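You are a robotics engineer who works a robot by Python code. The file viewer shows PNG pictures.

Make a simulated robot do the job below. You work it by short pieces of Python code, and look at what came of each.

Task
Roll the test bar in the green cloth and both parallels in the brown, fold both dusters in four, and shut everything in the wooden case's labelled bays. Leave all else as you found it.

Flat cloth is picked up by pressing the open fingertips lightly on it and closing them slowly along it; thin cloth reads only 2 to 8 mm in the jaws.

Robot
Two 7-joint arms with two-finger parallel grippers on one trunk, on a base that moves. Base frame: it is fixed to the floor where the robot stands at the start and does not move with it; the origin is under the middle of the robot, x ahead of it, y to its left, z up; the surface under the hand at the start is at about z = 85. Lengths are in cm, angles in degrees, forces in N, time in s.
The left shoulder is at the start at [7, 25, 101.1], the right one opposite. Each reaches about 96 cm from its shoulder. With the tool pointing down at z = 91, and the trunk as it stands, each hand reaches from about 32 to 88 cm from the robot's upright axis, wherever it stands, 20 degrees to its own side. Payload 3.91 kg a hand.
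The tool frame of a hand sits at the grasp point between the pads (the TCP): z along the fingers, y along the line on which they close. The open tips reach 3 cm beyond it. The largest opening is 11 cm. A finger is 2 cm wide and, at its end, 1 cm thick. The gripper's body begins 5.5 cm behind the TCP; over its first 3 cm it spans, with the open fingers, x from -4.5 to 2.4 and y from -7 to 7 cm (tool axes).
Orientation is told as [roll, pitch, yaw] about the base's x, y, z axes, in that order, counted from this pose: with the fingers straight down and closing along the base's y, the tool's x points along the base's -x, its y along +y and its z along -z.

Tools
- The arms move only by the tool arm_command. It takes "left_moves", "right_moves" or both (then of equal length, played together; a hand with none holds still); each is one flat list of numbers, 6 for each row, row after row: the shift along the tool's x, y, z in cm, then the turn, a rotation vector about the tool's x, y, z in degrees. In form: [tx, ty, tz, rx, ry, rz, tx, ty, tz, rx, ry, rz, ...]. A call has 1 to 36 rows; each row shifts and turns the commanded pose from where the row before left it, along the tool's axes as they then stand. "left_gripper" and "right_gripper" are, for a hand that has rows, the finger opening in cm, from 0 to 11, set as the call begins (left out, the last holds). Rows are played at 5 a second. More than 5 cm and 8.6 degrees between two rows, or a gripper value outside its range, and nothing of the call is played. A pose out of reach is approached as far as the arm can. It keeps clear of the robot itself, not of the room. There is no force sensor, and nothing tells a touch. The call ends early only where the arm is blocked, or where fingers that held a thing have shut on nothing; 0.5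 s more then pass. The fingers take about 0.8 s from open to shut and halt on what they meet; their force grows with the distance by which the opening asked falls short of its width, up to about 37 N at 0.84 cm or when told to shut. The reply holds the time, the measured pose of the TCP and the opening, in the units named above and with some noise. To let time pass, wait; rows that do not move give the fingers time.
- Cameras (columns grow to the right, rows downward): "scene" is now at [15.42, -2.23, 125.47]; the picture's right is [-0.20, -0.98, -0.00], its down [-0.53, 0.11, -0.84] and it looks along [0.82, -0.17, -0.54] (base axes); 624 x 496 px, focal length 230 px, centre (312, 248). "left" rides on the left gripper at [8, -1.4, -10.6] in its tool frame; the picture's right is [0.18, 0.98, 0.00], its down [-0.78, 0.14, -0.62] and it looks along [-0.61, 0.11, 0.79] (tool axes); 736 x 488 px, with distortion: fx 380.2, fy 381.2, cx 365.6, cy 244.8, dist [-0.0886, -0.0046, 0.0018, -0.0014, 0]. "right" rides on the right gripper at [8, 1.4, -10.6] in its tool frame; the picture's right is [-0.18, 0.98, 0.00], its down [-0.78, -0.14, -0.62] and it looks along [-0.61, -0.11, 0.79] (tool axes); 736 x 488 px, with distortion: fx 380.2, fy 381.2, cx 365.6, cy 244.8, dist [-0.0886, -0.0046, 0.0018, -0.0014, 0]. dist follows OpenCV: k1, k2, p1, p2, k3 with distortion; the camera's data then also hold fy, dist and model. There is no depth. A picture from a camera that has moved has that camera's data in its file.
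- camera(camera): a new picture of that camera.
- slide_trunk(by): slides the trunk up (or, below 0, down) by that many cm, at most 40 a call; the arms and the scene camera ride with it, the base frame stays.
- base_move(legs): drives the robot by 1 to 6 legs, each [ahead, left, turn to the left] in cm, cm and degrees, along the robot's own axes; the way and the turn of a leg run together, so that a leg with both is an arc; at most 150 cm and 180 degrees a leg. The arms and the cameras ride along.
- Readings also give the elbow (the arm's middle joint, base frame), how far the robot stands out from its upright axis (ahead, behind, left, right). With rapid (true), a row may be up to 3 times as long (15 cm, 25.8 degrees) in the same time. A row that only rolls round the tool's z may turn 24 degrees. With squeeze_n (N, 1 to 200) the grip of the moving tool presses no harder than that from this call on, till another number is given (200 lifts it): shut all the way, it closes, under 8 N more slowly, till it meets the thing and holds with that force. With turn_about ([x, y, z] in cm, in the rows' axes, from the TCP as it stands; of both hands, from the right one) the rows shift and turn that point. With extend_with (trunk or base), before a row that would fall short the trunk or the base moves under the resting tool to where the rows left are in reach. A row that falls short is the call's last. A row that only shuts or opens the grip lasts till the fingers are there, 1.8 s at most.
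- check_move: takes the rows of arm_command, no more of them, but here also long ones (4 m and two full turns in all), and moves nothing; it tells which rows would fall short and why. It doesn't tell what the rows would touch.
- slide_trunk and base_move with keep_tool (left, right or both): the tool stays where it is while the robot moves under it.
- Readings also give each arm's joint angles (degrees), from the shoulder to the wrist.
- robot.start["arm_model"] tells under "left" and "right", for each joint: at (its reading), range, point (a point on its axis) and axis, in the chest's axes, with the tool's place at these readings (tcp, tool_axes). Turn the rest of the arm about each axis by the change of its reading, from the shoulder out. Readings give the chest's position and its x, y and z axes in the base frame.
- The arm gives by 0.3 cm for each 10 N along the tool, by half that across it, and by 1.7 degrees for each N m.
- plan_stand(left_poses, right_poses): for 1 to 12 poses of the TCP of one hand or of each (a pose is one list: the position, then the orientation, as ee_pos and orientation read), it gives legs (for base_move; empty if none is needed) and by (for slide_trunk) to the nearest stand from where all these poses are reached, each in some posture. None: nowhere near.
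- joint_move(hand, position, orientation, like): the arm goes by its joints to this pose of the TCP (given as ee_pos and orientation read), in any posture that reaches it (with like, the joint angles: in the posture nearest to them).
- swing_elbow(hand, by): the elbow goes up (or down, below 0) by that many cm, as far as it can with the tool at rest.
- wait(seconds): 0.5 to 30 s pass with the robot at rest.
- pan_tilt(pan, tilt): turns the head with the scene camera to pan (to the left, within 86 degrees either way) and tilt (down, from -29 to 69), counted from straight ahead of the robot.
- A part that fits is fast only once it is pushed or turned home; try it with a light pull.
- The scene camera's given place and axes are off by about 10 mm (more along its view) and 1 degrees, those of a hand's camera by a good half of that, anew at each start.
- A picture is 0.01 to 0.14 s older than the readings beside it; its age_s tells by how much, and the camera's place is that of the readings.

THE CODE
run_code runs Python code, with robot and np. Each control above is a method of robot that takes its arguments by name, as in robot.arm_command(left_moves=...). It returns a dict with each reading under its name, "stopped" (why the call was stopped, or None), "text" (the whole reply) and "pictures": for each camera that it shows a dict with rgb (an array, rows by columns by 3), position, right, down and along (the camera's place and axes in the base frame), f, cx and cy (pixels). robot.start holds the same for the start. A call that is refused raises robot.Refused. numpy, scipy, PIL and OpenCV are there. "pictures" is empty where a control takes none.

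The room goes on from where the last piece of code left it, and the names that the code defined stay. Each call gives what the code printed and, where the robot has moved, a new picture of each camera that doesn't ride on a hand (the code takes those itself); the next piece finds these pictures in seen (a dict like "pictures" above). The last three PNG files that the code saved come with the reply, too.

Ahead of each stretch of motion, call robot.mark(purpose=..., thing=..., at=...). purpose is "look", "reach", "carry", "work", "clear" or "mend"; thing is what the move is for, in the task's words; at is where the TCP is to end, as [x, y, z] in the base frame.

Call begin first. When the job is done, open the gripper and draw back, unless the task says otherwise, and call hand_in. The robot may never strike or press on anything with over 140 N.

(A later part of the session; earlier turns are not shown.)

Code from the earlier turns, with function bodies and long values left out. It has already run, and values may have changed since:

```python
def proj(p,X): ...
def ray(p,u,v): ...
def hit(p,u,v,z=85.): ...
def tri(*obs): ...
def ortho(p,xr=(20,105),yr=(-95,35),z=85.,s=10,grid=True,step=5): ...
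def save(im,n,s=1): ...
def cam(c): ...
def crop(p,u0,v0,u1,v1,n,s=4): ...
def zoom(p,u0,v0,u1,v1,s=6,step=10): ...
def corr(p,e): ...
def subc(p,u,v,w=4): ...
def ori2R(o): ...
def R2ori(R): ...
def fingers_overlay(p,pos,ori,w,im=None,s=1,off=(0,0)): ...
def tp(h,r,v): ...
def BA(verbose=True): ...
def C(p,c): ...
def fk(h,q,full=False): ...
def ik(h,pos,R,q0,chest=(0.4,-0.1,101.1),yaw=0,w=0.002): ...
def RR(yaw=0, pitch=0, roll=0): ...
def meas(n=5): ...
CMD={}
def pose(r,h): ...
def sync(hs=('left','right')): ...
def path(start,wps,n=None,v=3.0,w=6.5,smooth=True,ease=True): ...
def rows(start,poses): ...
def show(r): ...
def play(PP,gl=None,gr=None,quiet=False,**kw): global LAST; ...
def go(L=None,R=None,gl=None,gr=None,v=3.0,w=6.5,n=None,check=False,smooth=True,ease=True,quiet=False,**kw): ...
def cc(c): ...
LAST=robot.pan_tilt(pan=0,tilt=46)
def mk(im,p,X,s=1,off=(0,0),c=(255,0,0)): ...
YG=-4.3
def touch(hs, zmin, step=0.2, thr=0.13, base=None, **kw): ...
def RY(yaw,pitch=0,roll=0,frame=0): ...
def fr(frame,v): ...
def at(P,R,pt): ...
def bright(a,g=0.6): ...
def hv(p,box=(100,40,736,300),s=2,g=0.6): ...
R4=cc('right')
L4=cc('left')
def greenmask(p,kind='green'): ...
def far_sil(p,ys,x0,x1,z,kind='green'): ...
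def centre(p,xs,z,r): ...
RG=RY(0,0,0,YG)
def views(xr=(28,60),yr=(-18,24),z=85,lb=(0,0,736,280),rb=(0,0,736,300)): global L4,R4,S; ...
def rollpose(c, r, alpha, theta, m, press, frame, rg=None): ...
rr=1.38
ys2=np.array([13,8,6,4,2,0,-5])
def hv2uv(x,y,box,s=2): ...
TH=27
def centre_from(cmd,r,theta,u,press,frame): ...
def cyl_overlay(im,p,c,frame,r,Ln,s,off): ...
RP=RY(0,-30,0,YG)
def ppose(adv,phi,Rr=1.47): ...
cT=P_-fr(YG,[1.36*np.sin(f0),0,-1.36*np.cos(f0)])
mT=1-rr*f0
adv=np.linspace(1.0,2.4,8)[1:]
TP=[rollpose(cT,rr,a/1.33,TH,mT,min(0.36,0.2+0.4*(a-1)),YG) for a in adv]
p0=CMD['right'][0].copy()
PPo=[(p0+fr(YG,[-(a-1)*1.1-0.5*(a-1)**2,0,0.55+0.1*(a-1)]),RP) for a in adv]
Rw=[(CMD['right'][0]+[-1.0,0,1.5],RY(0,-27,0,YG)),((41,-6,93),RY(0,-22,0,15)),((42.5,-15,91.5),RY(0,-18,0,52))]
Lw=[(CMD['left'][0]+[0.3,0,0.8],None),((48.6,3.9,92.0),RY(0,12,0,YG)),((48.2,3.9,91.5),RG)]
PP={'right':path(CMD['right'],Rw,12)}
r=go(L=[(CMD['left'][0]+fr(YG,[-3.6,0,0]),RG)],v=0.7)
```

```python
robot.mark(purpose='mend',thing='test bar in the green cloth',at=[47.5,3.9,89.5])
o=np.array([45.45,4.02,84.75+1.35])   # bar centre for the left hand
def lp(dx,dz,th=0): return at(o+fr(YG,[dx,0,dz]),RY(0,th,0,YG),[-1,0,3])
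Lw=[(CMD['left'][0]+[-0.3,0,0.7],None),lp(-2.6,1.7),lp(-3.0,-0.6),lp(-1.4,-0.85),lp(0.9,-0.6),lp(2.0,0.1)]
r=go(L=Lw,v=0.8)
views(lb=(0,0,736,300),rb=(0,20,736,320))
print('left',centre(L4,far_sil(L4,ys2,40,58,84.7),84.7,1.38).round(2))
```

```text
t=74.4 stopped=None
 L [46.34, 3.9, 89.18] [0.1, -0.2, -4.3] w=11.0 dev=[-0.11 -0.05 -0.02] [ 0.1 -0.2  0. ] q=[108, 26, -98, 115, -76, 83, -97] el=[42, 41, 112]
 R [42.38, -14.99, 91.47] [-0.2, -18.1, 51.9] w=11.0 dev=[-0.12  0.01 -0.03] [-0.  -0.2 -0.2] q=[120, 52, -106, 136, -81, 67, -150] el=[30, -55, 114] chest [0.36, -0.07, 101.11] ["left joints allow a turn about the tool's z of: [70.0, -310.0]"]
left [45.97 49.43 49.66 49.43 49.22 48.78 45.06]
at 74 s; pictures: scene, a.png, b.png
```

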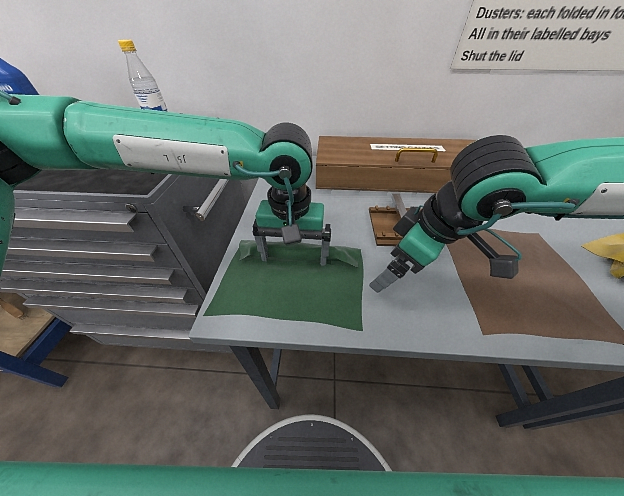

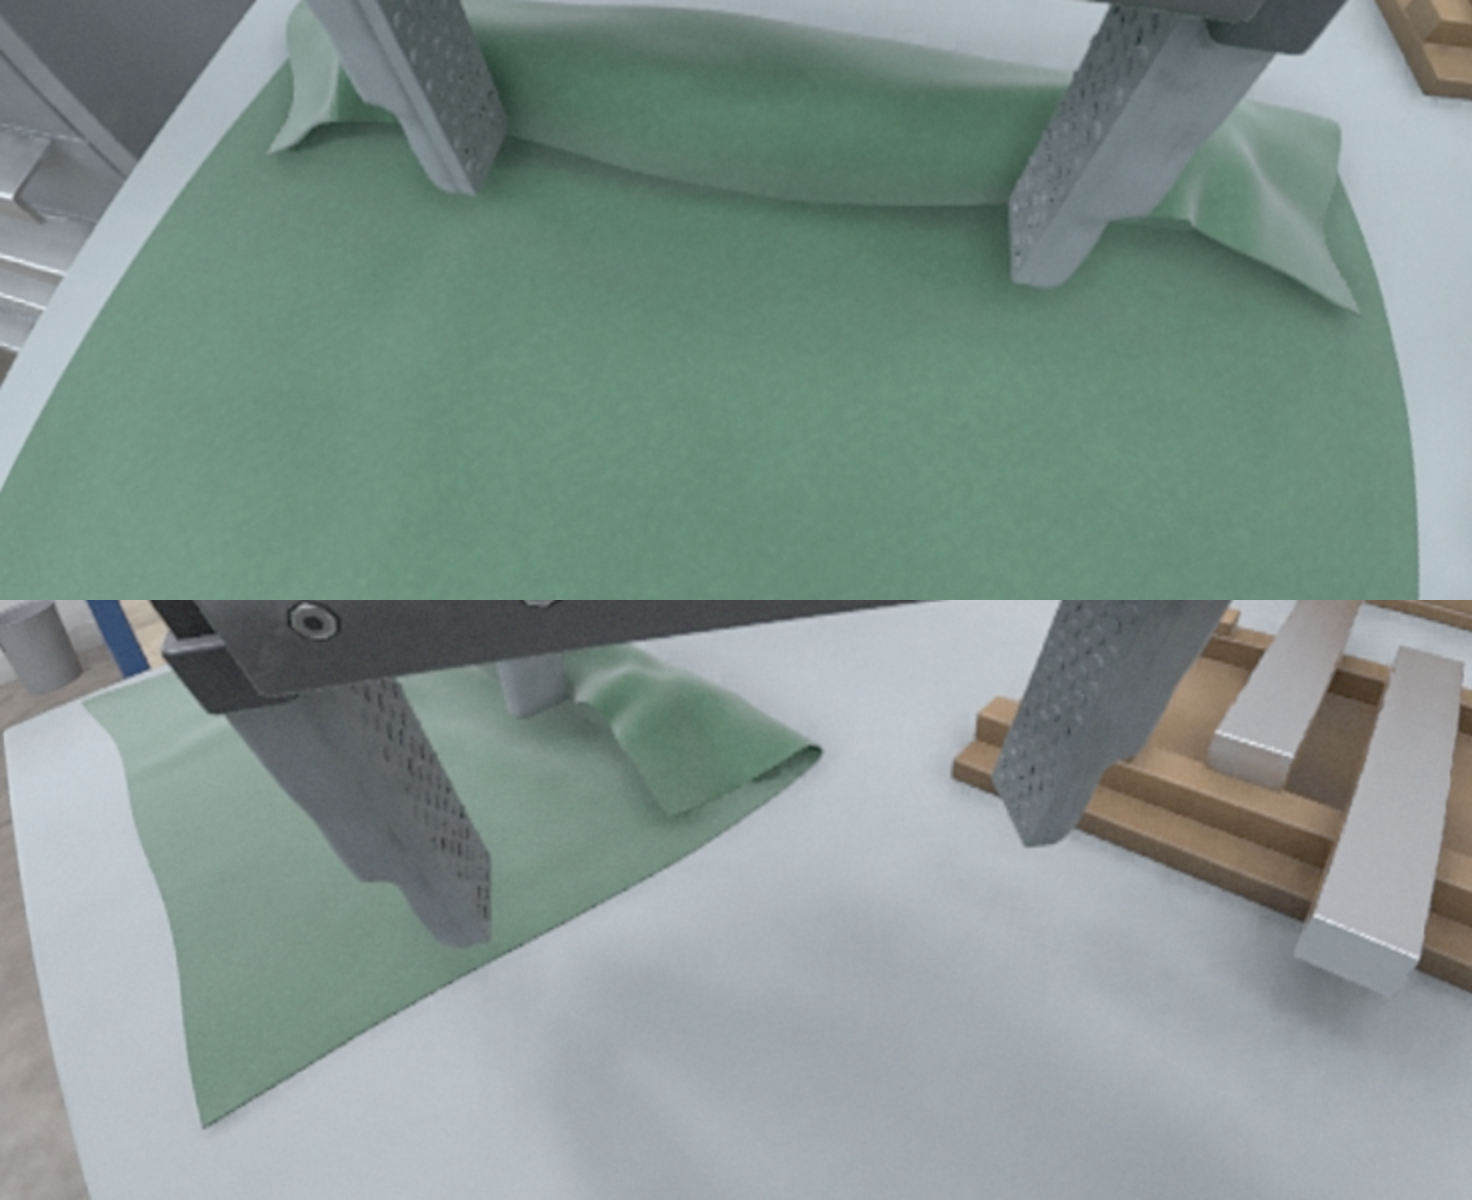

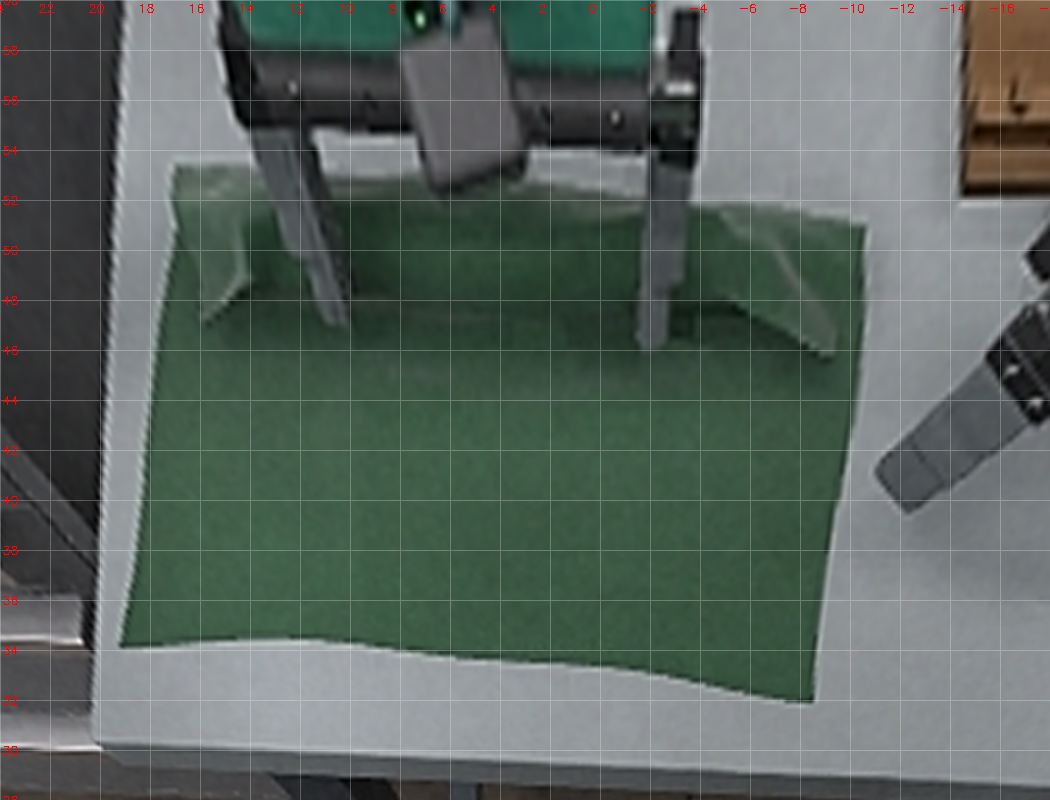

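```python
Lw=[lp(2.0+0.35+0.25*i+1.33*np.radians(a)+1.38*(1-np.cos(np.radians(a))),1.38*np.sin(np.radians(a+4))) for i,a in enumerate((15,30,45))]
r=go(L=Lw,v=0.6)
views(lb=(0,0,736,300),rb=(0,20,736,320))
print('left',centre(L4,far_sil(L4,ys2,40,58,84.7),84.7,1.38).round(2))
```

```text
t=75.7 stopped=None
 L [48.6, 3.74, 90.18] [0.0, 0.0, -4.3] w=11.0 dev=[-0.14 -0.03  0.04] [0. 0. 0.] q=[108, 25, -98, 111, -75, 84, -100] el=[42, 40, 112]
 R [42.39, -15.0, 91.46] [-0.2, -18.1, 51.9] w=11.0 dev=[-0.11  0.   -0.04] [-0.  -0.2 -0.2] q=[120, 52, -106, 136, -81, 67, -150] el=[30, -55, 114] chest [0.37, -0.07, 101.11] ["left joints allow a turn about the tool's z of: [70.0, -310.0]"]
left [48.12 51.17 50.97 50.88 50.83 50.69 47.11]
at 76 s; pictures: scene, a.png, b.png
```

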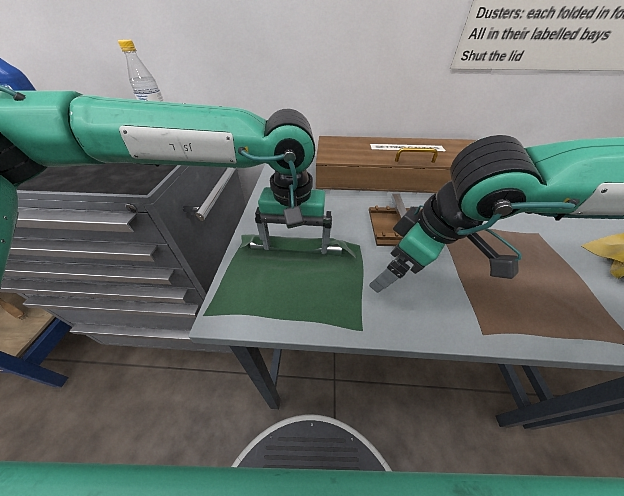

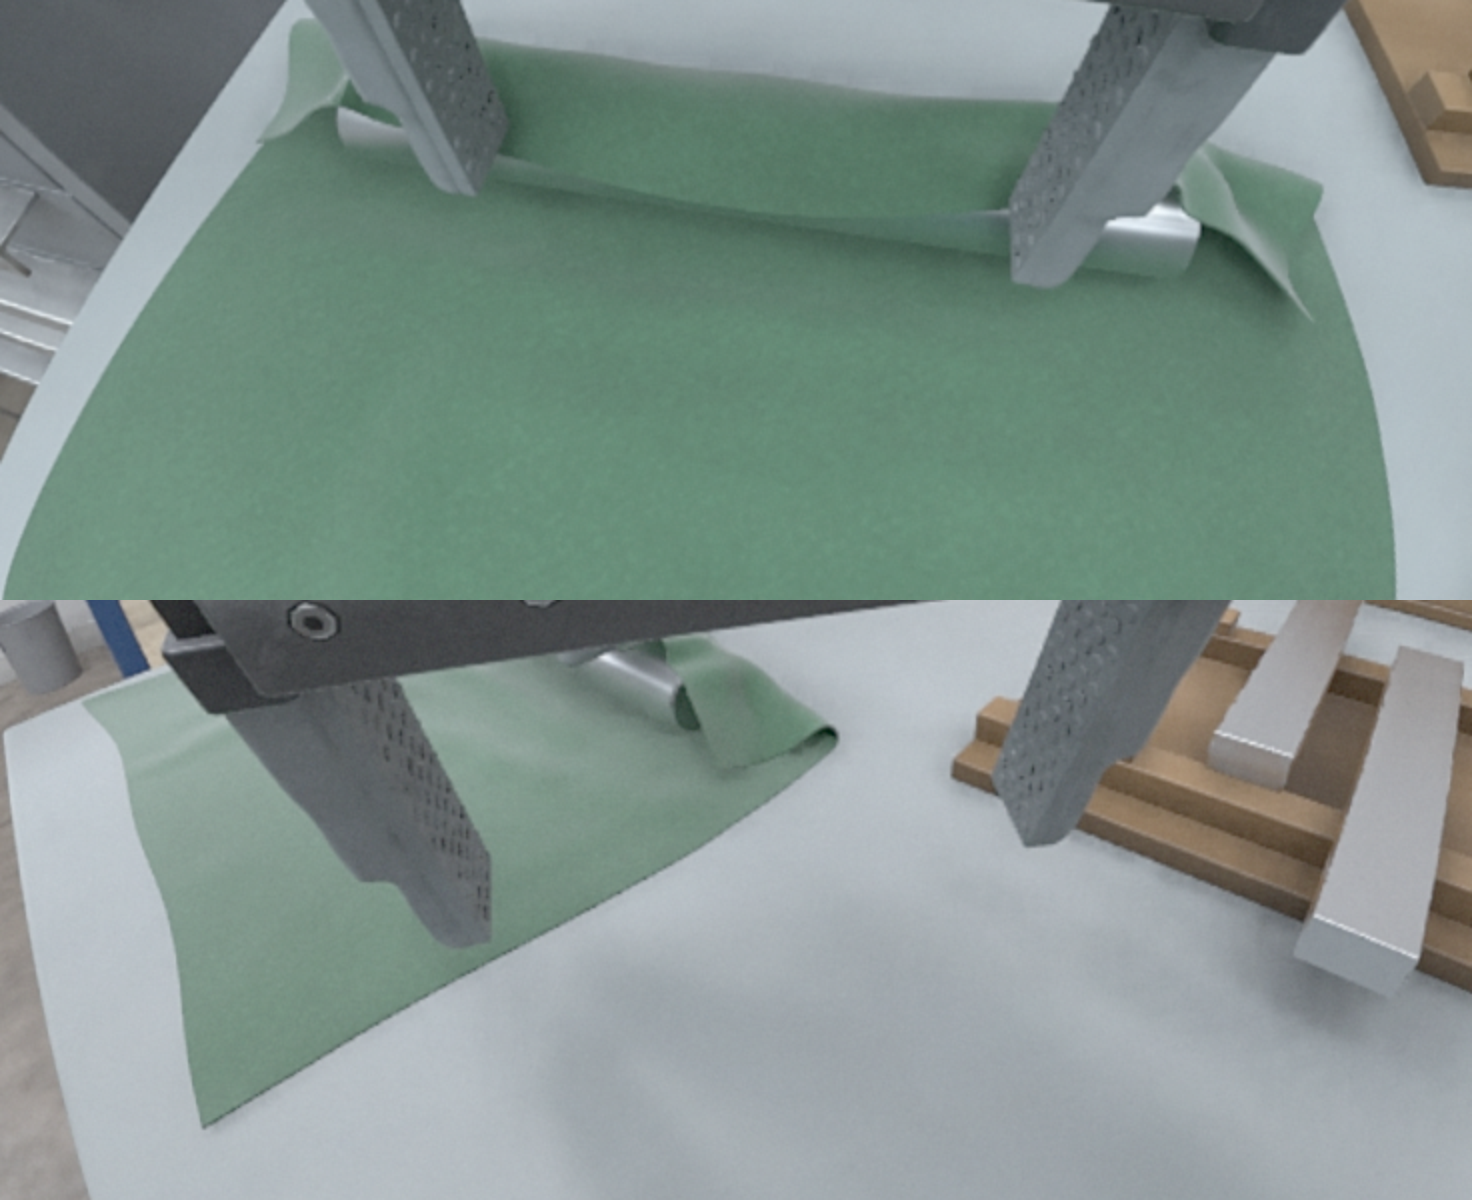

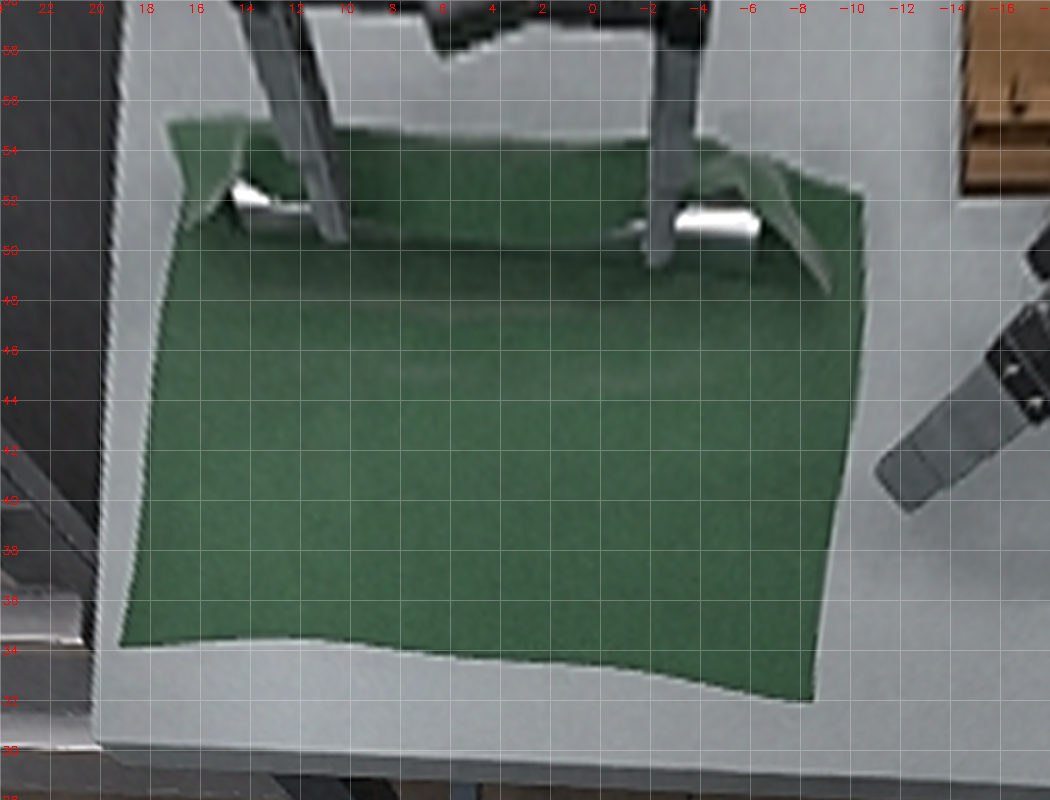

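```python
box=(60,130,620,320)
im=bright(zoom(L4,*box,2,20)); cyl_overlay(im,L4,np.array([50.45,3.85,86.05]),YG,1.25,20,2,box[:2]); save(im[::-1,::-1],'c.png',1.3)
Pc=CMD['left'][0]+CMD['left'][1]@np.array([-1,0,3])
oR=np.array([50.15,4.3,86.25])
Lp=[at(Pc+np.array([0,0,-0.05*t/30]),RY(0,-t,0,YG),[-1,0,3]) for t in np.linspace(0,30,8)[1:]]
Rw=[((49,-14,96),RY(0,0,0,25)),((57,-7,96),RY(0,20,0,5)),((58,3,93),RY(0,31,0,YG)),at(oR+fr(YG,[3.2,0,1.0]),RY(0,33,0,YG),[1,0,3])]
n=path(CMD['right'],Rw)
PP={'right':path(CMD['right'],Rw,n),'left':Lp+[Lp[-1]]*(n-7)}
ext={'left':PP['left']+[Lp[-1]]*2,'right':PP['right']+[at(oR+fr(YG,[0.8,0,1.2]),RY(0,33,0,YG),[1,0,3]),at(oR+fr(YG,[0.1,0,1.4]),RY(0,33,0,YG),[-1,0,3])]}
print(n,robot.check_move(**{h+'_moves':rows(CMD[h],ext[h]) for h in ext})['text'])
```

```text
18 every row is in reach
at 76 s; pictures: scene, c.png
```

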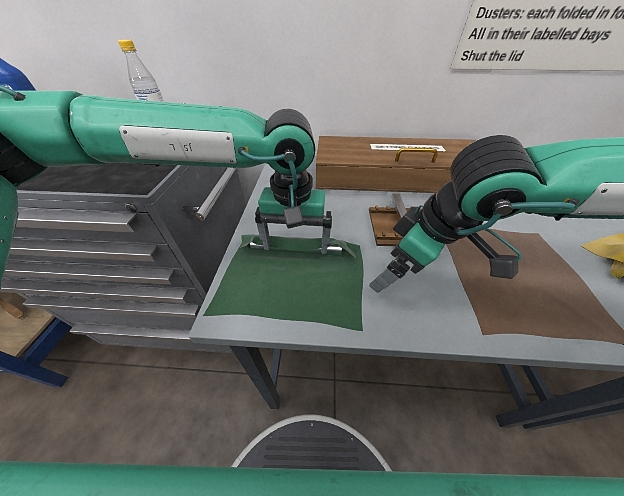

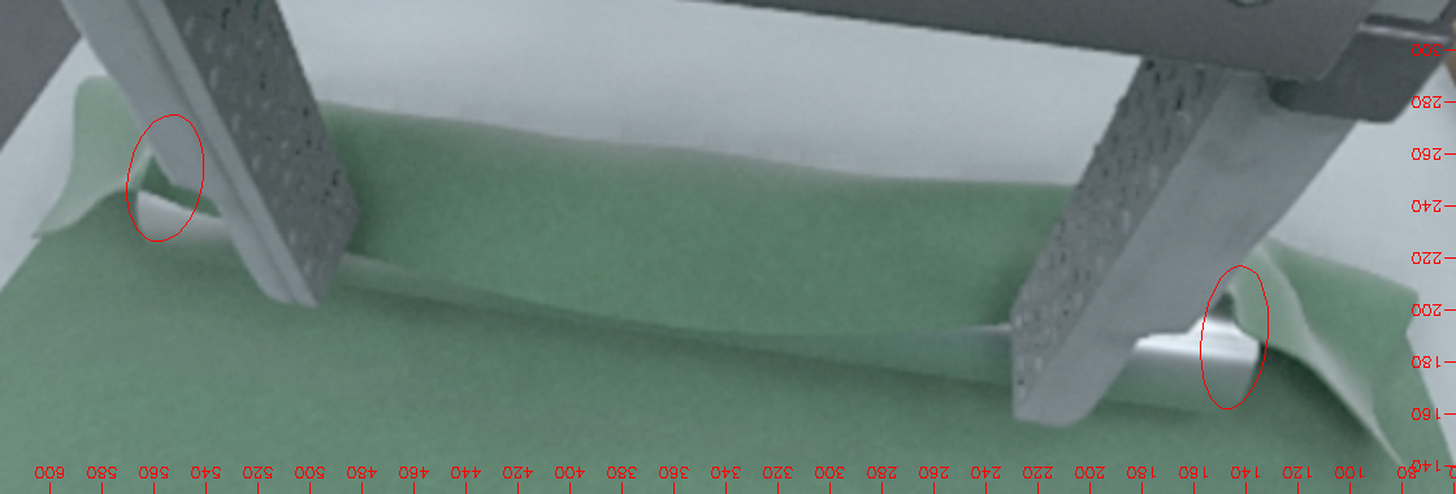

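```python
robot.mark(purpose='mend',thing='green cloth',at=PP['right'][-1][0].round(1).tolist())
r=play(PP)
views(lb=(0,20,736,320),rb=(0,0,736,300))
print('right',centre(R4,far_sil(R4,ys2,40,58,84.9),84.9,1.38).round(2))
```

```text
t=80.5 stopped=None
 L [47.4, 3.84, 89.18] [0.1, -30.1, -4.4] w=11.0 dev=[ 0.02 -0.04 -0.01] [ 0.1 -0.1 -0. ] q=[113, 25, -104, 129, -106, 79, -78] el=[41, 40, 115]
 R [55.74, 3.81, 89.17] [0.0, 32.5, -4.2] w=11.0 dev=[-0.07 -0.06 -0.05] [-0.  -0.5  0.1] q=[106, 6, -110, 71, -40, 94, -118] el=[46, -28, 112] chest [0.44, 0.05, 101.09] ["left joints allow a turn about the tool's z of: [100.0, -260.0]", "right joints allow a turn about the tool's z of: [310.0, -60.0]"]
right [51.25 51.04 51.08 50.85 50.63 50.59 50.31]
at 81 s; pictures: scene, a.png, b.png
```

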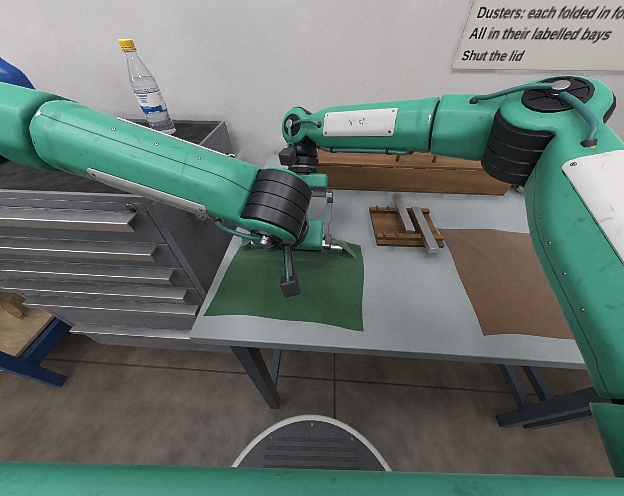

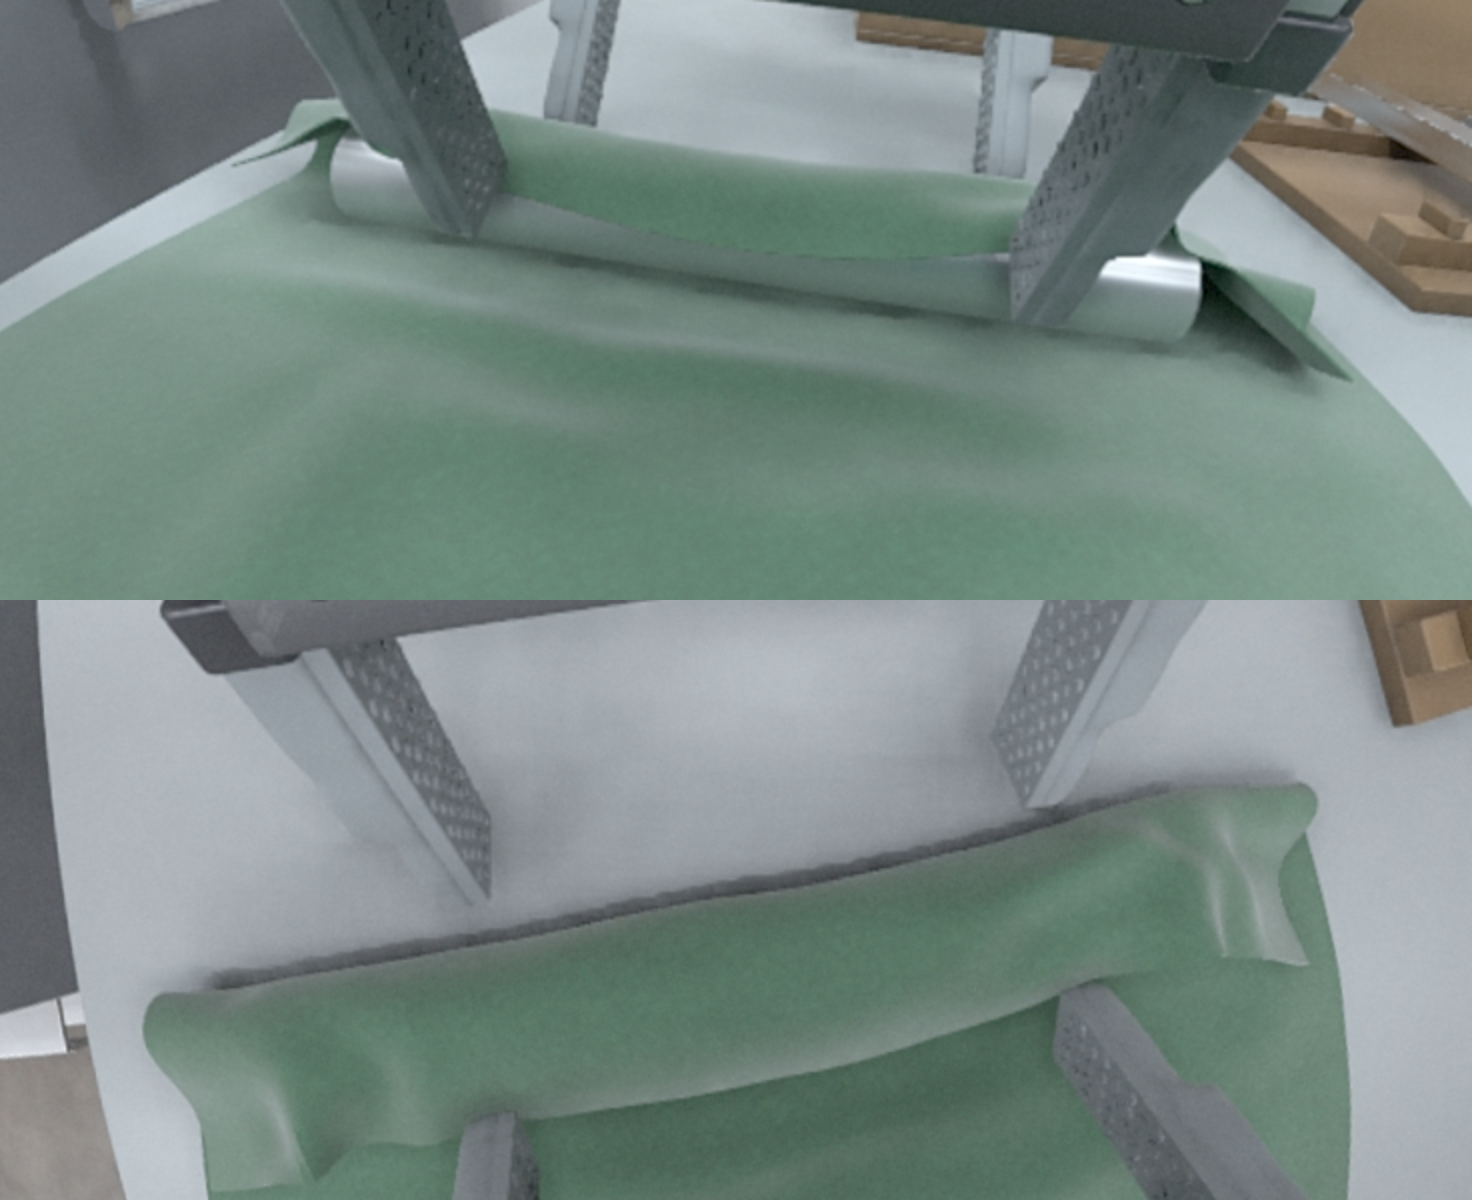

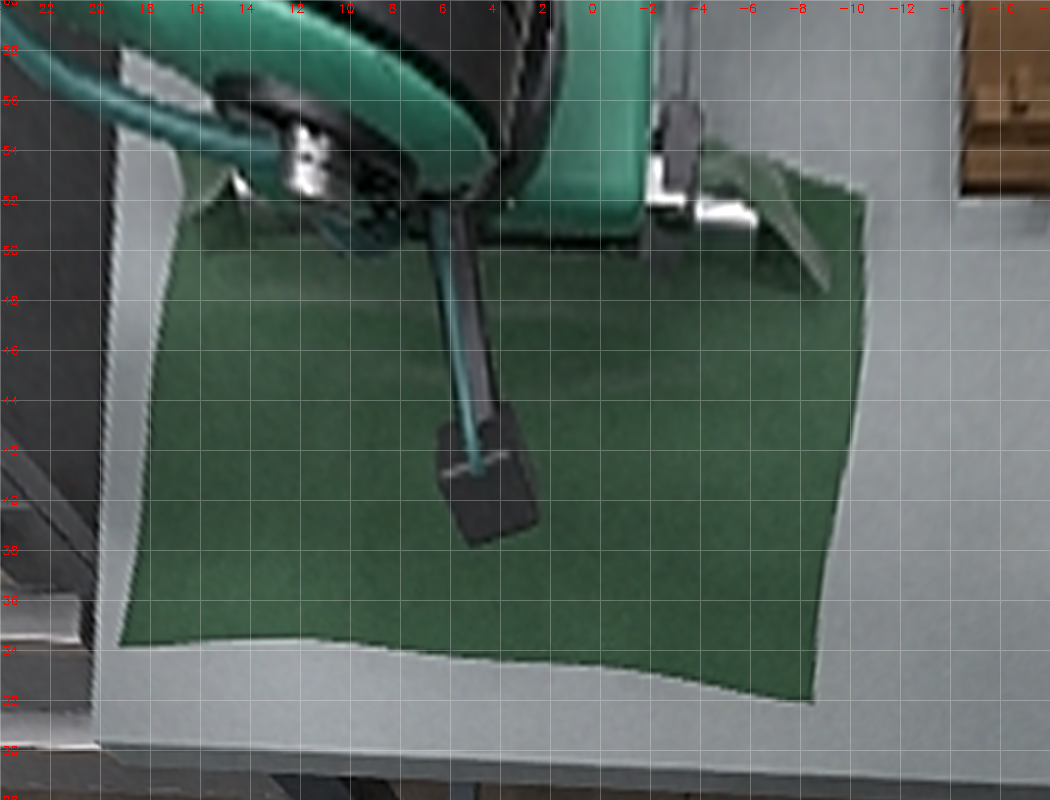

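```python
lb=(0,20,736,320); rb=(0,0,736,300)
for sg,xy in((1,(513,1112-600)),(-1,(1062,990-600))):
    X=tp('left',LAST,[-1,sg*5.5,3]); print('left corner told',X.round(2),'in right frame',hit(R4,*hv2uv(*xy,rb),X[2]+0.15).round(2))
for sg,xy in((1,(595,127)),(-1,(977,174))):
    X=tp('right',LAST,[1,sg*5.5,3]); uv=hv2uv(*xy,lb); d=ray(L4,*uv); Y=L4['position']+d*(X[0]-0.05-L4['position'][0])/d[0]
    print('right near edge told',X.round(2),'in left frame',Y.round(2))
box=(60,120,620,310)
im=bright(zoom(L4,*box,2,20)); cyl_overlay(im,L4,np.array([50.35,3.9,85.95]),YG,1.25,20,2,box[:2]); save(im[::-1,::-1],'c.png',1.3)
```

```text
left corner told [50.18  9.15 87.09] in right frame [49.67  9.97 87.24]
left corner told [49.35 -1.82 87.08] in right frame [49.01 -1.28 87.23]
right near edge told [53.69  9.48 87.18] in left frame [53.64  8.08 86.85]
right near edge told [52.89 -1.5  87.18] in left frame [52.84 -1.9  87.06]
at 81 s; pictures: c.png
```

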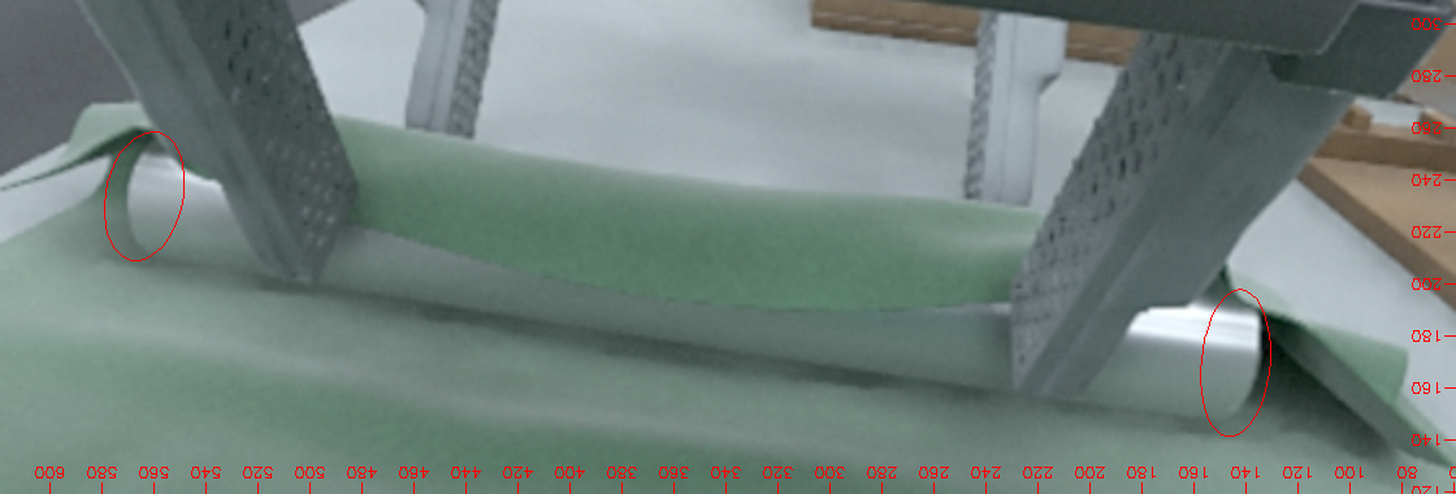

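```python
oR=np.array([50.25,4.45,86.28])+np.array([0.07,0.06,0.05]); oL=np.array([50.7,3.8,86.1])
def pol(o,phi,Rr,adv=0): 
    f=np.radians(phi); return o+fr(YG,[-adv+Rr*np.sin(f),0,-Rr*np.cos(f)])
RT=RY(0,33,0,YG); RPL=RY(0,-30,0,YG)
Rp=[at(pol(oR,ph,Rr),RT,[u,0,3]) for ph,Rr,u in((98,2.4,1),(90,1.8,1),(95,1.47,1),(112,1.43,1),(130,1.42,1),(147,1.42,1),(147,1.42,0.3),(147,1.42,-0.4),(147,1.42,-1),(160,1.41,-1),(172,1.36,-1))]
Lp=[CMD['left']]*3+[at(pol(oL,ph,Rr),RPL,[-1,0,3]) for ph,Rr in((226,1.9),(228,2.4),(229,2.8),(230,3.0))]; Lp+=[Lp[-1]]*(len(Rp)-len(Lp))
r=play({'left':Lp,'right':Rp})
views(lb=(0,20,736,320),rb=(0,0,736,300))
print('right',centre(R4,far_sil(R4,ys2,40,58,84.9),84.9,1.38).round(2))
```

```text
t=83.1 stopped=None
 L [46.02, 4.13, 90.1] [0.1, -30.1, -4.4] w=11.0 dev=[-0.03 -0.02 -0.03] [ 0.1 -0.1 -0. ] q=[114, 25, -103, 131, -105, 80, -77] el=[41, 40, 116]
 R [51.2, 4.41, 90.77] [-0.1, 32.4, -4.2] w=11.0 dev=[-0.1  -0.03  0.03] [-0.1 -0.6  0.2] q=[109, 8, -109, 81, -38, 90, -112] el=[45, -29, 114] chest [0.39, 0.03, 101.17] ["left joints allow a turn about the tool's z of: [100.0, -260.0]", "right joints allow a turn about the tool's z of: [310.0, -70.0]"]
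right [49.17 49.89 49.69 49.6  49.48 49.39 47.4 ]
at 83 s; pictures: scene, a.png, b.png
```

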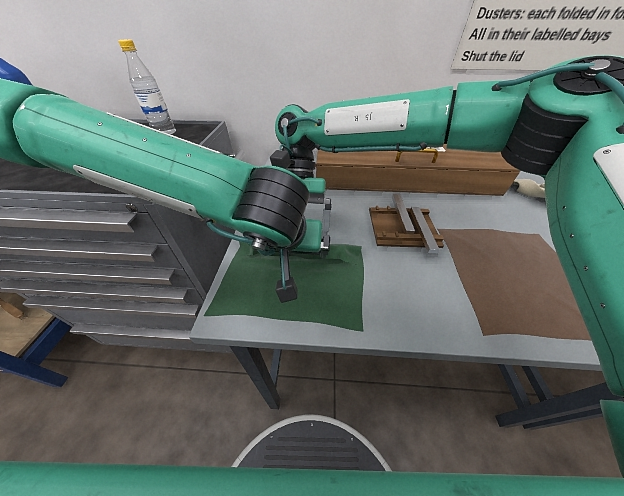

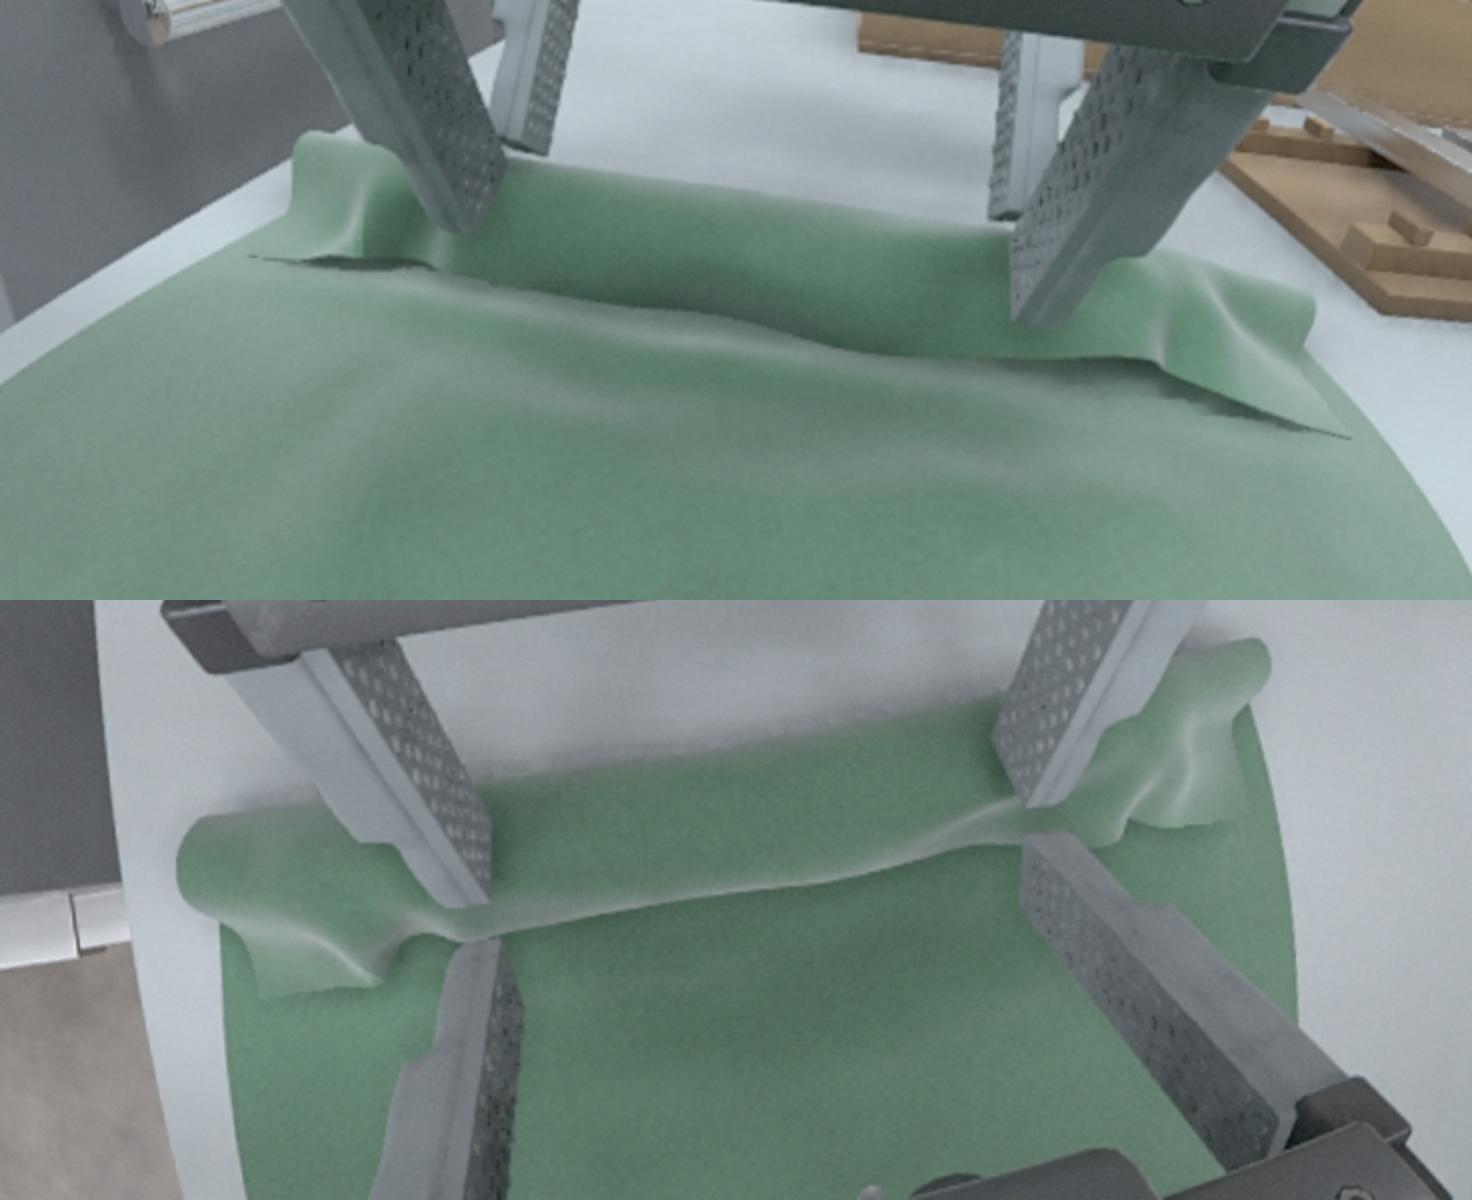

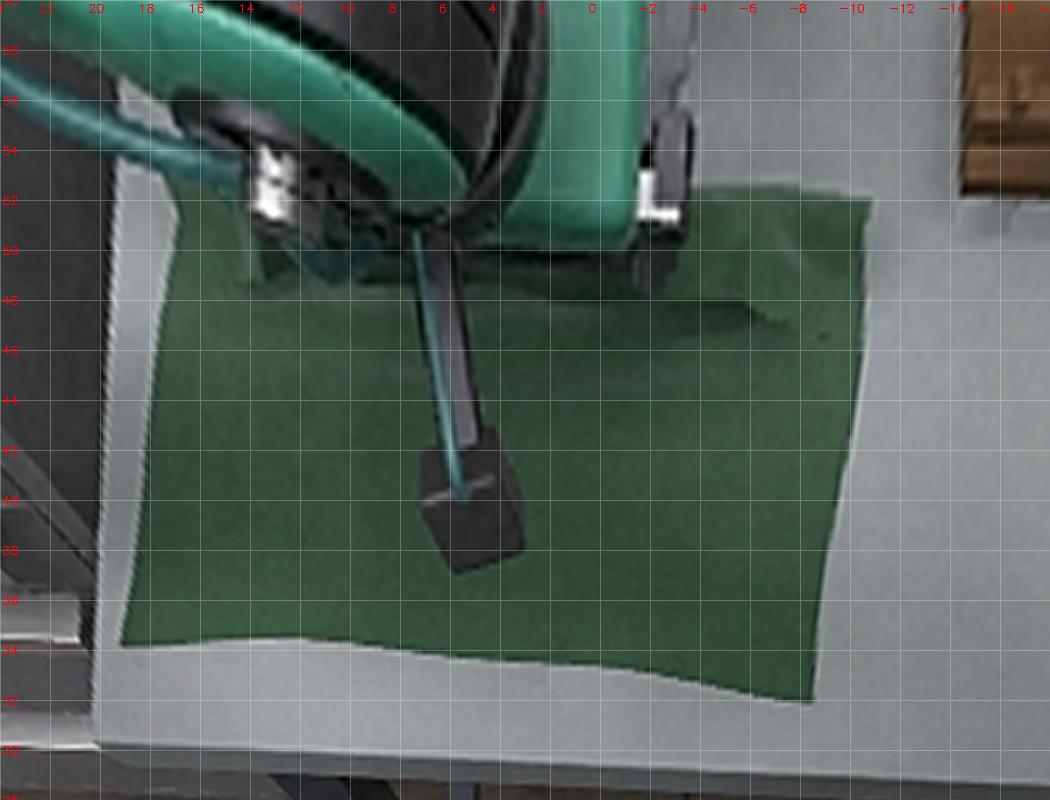

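```python
oR=np.array([49.6,4.5,86.28])+np.array([0.1,0.03,0.0]); oL=np.array([50.02,3.85,86.1])
r=go(L=[at(pol(oL,240,2.0),RPL,[-1,0,3]),at(pol(oL,258,1.56),RPL,[-1,0,3])],R=[at(pol(oR,168,1.5),RT,[-1,0,3]),at(pol(oR,172,1.25),RT,[-1,0,3])],n=4,ease=False)
views(lb=(0,20,736,320),rb=(0,0,736,300))
print('right',centre(R4,far_sil(R4,ys2,40,58,84.9),84.9,1.38).round(2))
```

```text
t=84.5 stopped=None
 L [46.13, 4.05, 88.5] [0.1, -30.1, -4.4] w=11.0 dev=[-0.01 -0.09 -0.02] [ 0.1 -0.1 -0. ] q=[112, 25, -104, 131, -107, 80, -76] el=[42, 40, 115]
 R [50.62, 4.42, 90.77] [0.1, 32.5, -4.1] w=11.0 dev=[-0.05 -0.04  0.19] [ 0.  -0.5  0.1] q=[109, 9, -108, 82, -38, 90, -112] el=[45, -29, 114] chest [0.37, 0.03, 101.18] ["left joints allow a turn about the tool's z of: [100.0, -260.0]", "right joints allow a turn about the tool's z of: [310.0, -70.0]"]
right [48.51 49.75 49.55 49.4  49.25 49.22 46.74]
at 85 s; pictures: scene, a.png, b.png
```

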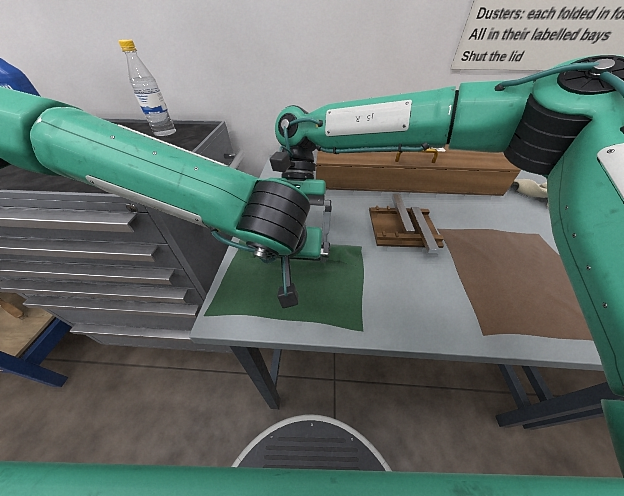

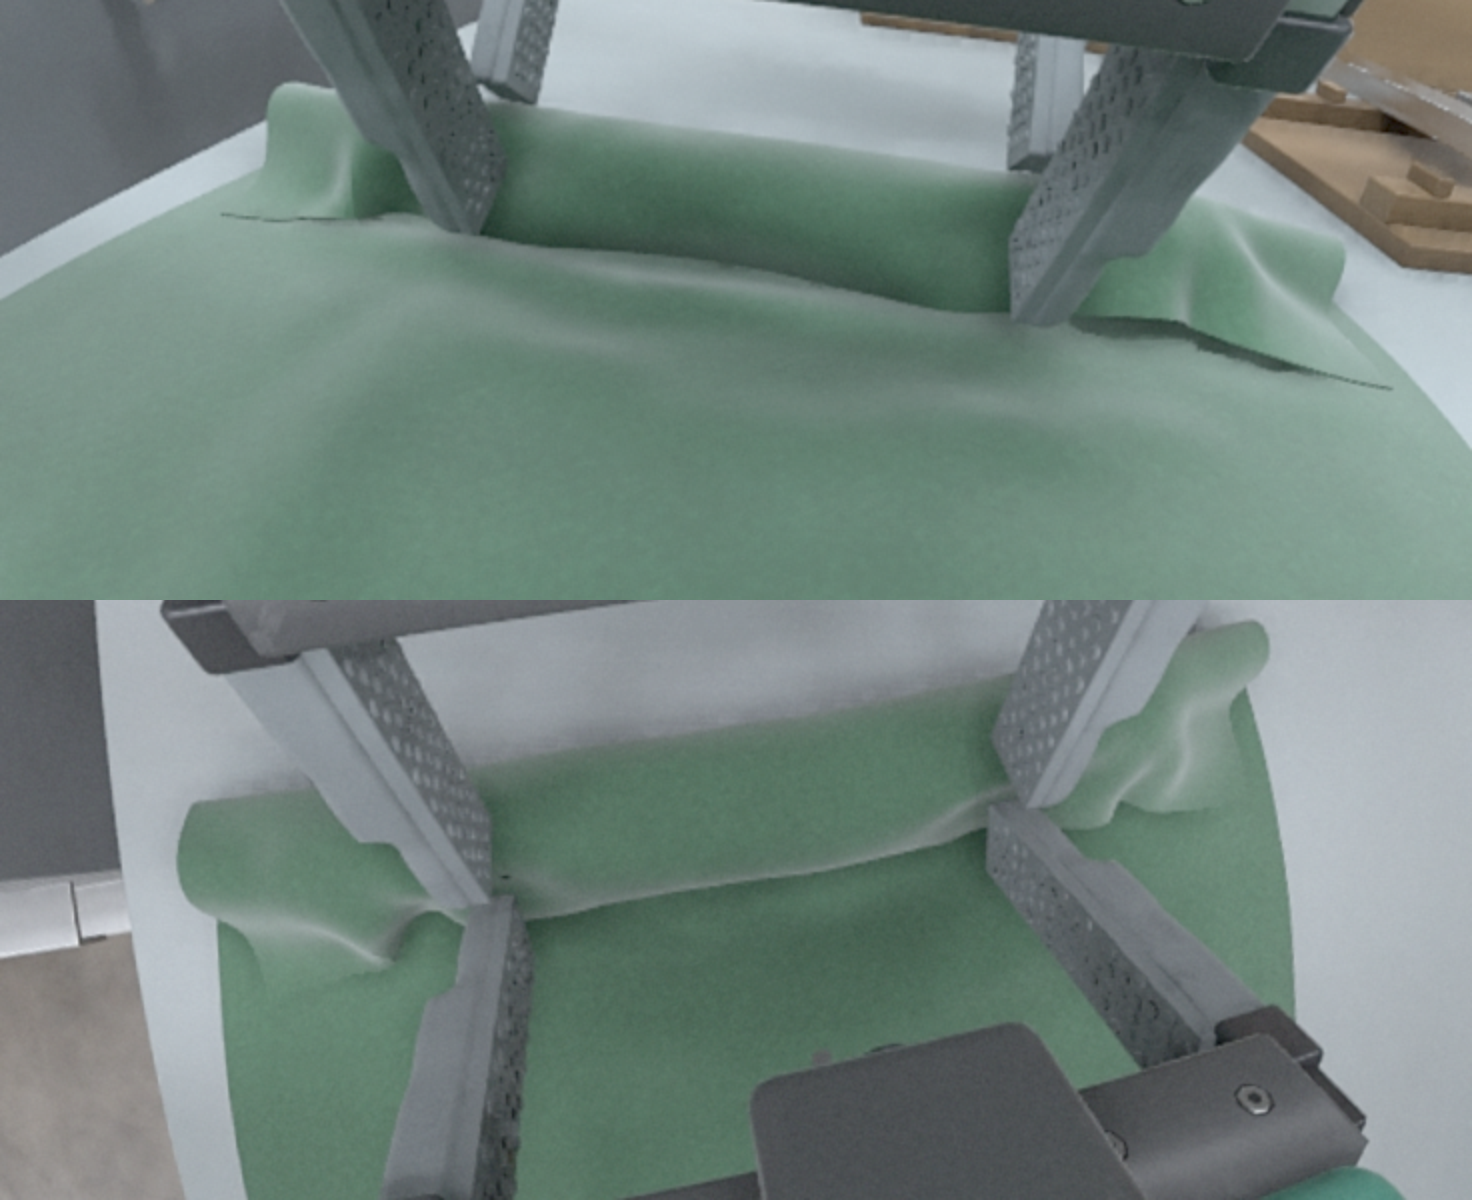

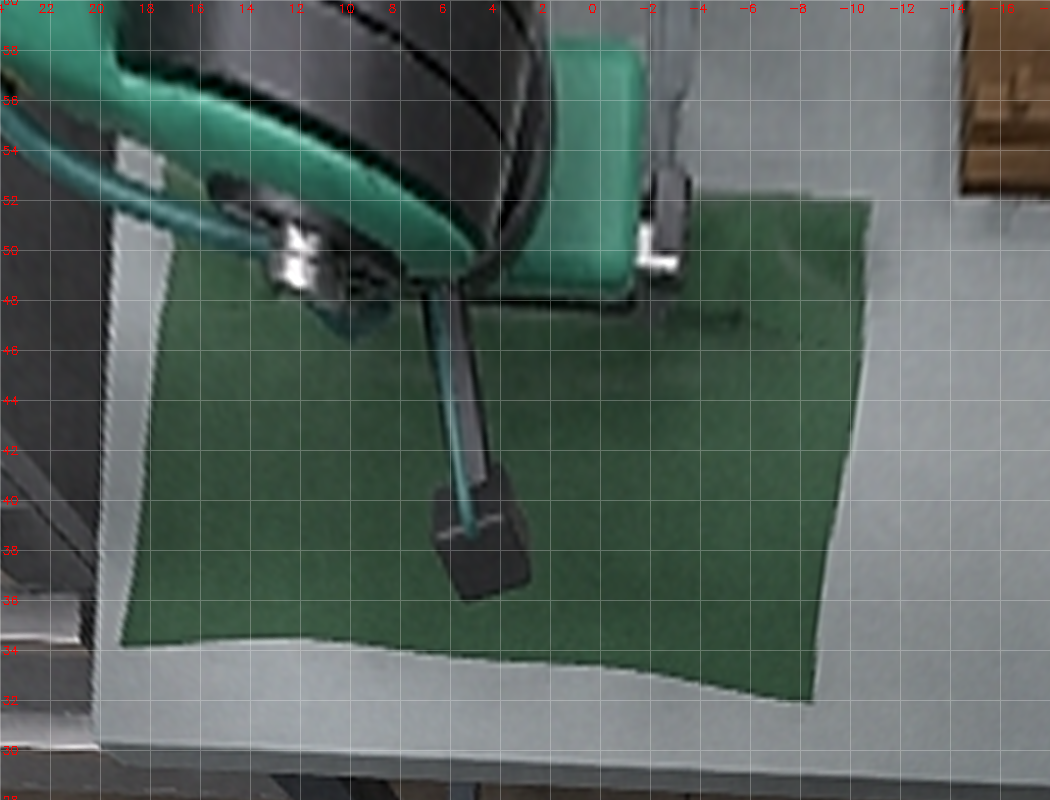

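```python
robot.mark(purpose='work',thing='test bar in the green cloth',at=[47.5,4.6,90.3])
Pe=CMD['right'][0]+CMD['right'][1]@np.array([-1,0,3]); ph0=164
oR=Pe-(pol(np.zeros(3),ph0,1.2))
adv=np.arange(1,9)*0.2
Rp=[at(pol(oR,ph0+np.degrees(a/1.38),1.2+0.03*a,a),RT,[-1,0,3]) for a in adv]
p0=CMD['left'][0].copy()
Lp=[(p0+fr(YG,[-dx,0,dz]),RPL) for dx,dz in((0.2,-0.17),(0.42,-0.3),(0.8,-0.35),(1.35,-0.3),(2.0,-0.1),(2.7,0.3),(3.4,0.7),(3.9,1.0))]
print(robot.check_move(left_moves=rows(CMD['left'],Lp),right_moves=rows(CMD['right'],Rp))['text'])
r=play({'left':Lp,'right':Rp})
views(lb=(0,20,736,320),rb=(0,0,736,300))
print('right',centre(R4,far_sil(R4,ys2,40,58,84.9),84.9,1.38).round(2))
```

```text
every row is in reach
t=87.4 stopped=None
 L [42.19, 4.44, 89.56] [0.1, -30.1, -4.4] w=11.0 dev=[-0.06  0.01  0.04] [ 0.1 -0.1 -0. ] q=[115, 24, -102, 136, -105, 82, -70] el=[41, 40, 116]
 R [47.68, 4.68, 90.21] [-0.1, 32.5, -4.2] w=11.0 dev=[-0.1   0.01 -0.01] [-0.1 -0.5  0.2] q=[110, 10, -109, 88, -37, 86, -109] el=[44, -30, 114] chest [0.38, 0.03, 101.12] ["left joints allow a turn about the tool's z of: [100.0, -250.0]", "right joints allow a turn about the tool's z of: [310.0, -80.0]"]
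right [55.56 55.56 55.56 55.56 55.56 55.56 55.56]
at 87 s; pictures: scene, a.png, b.png
```

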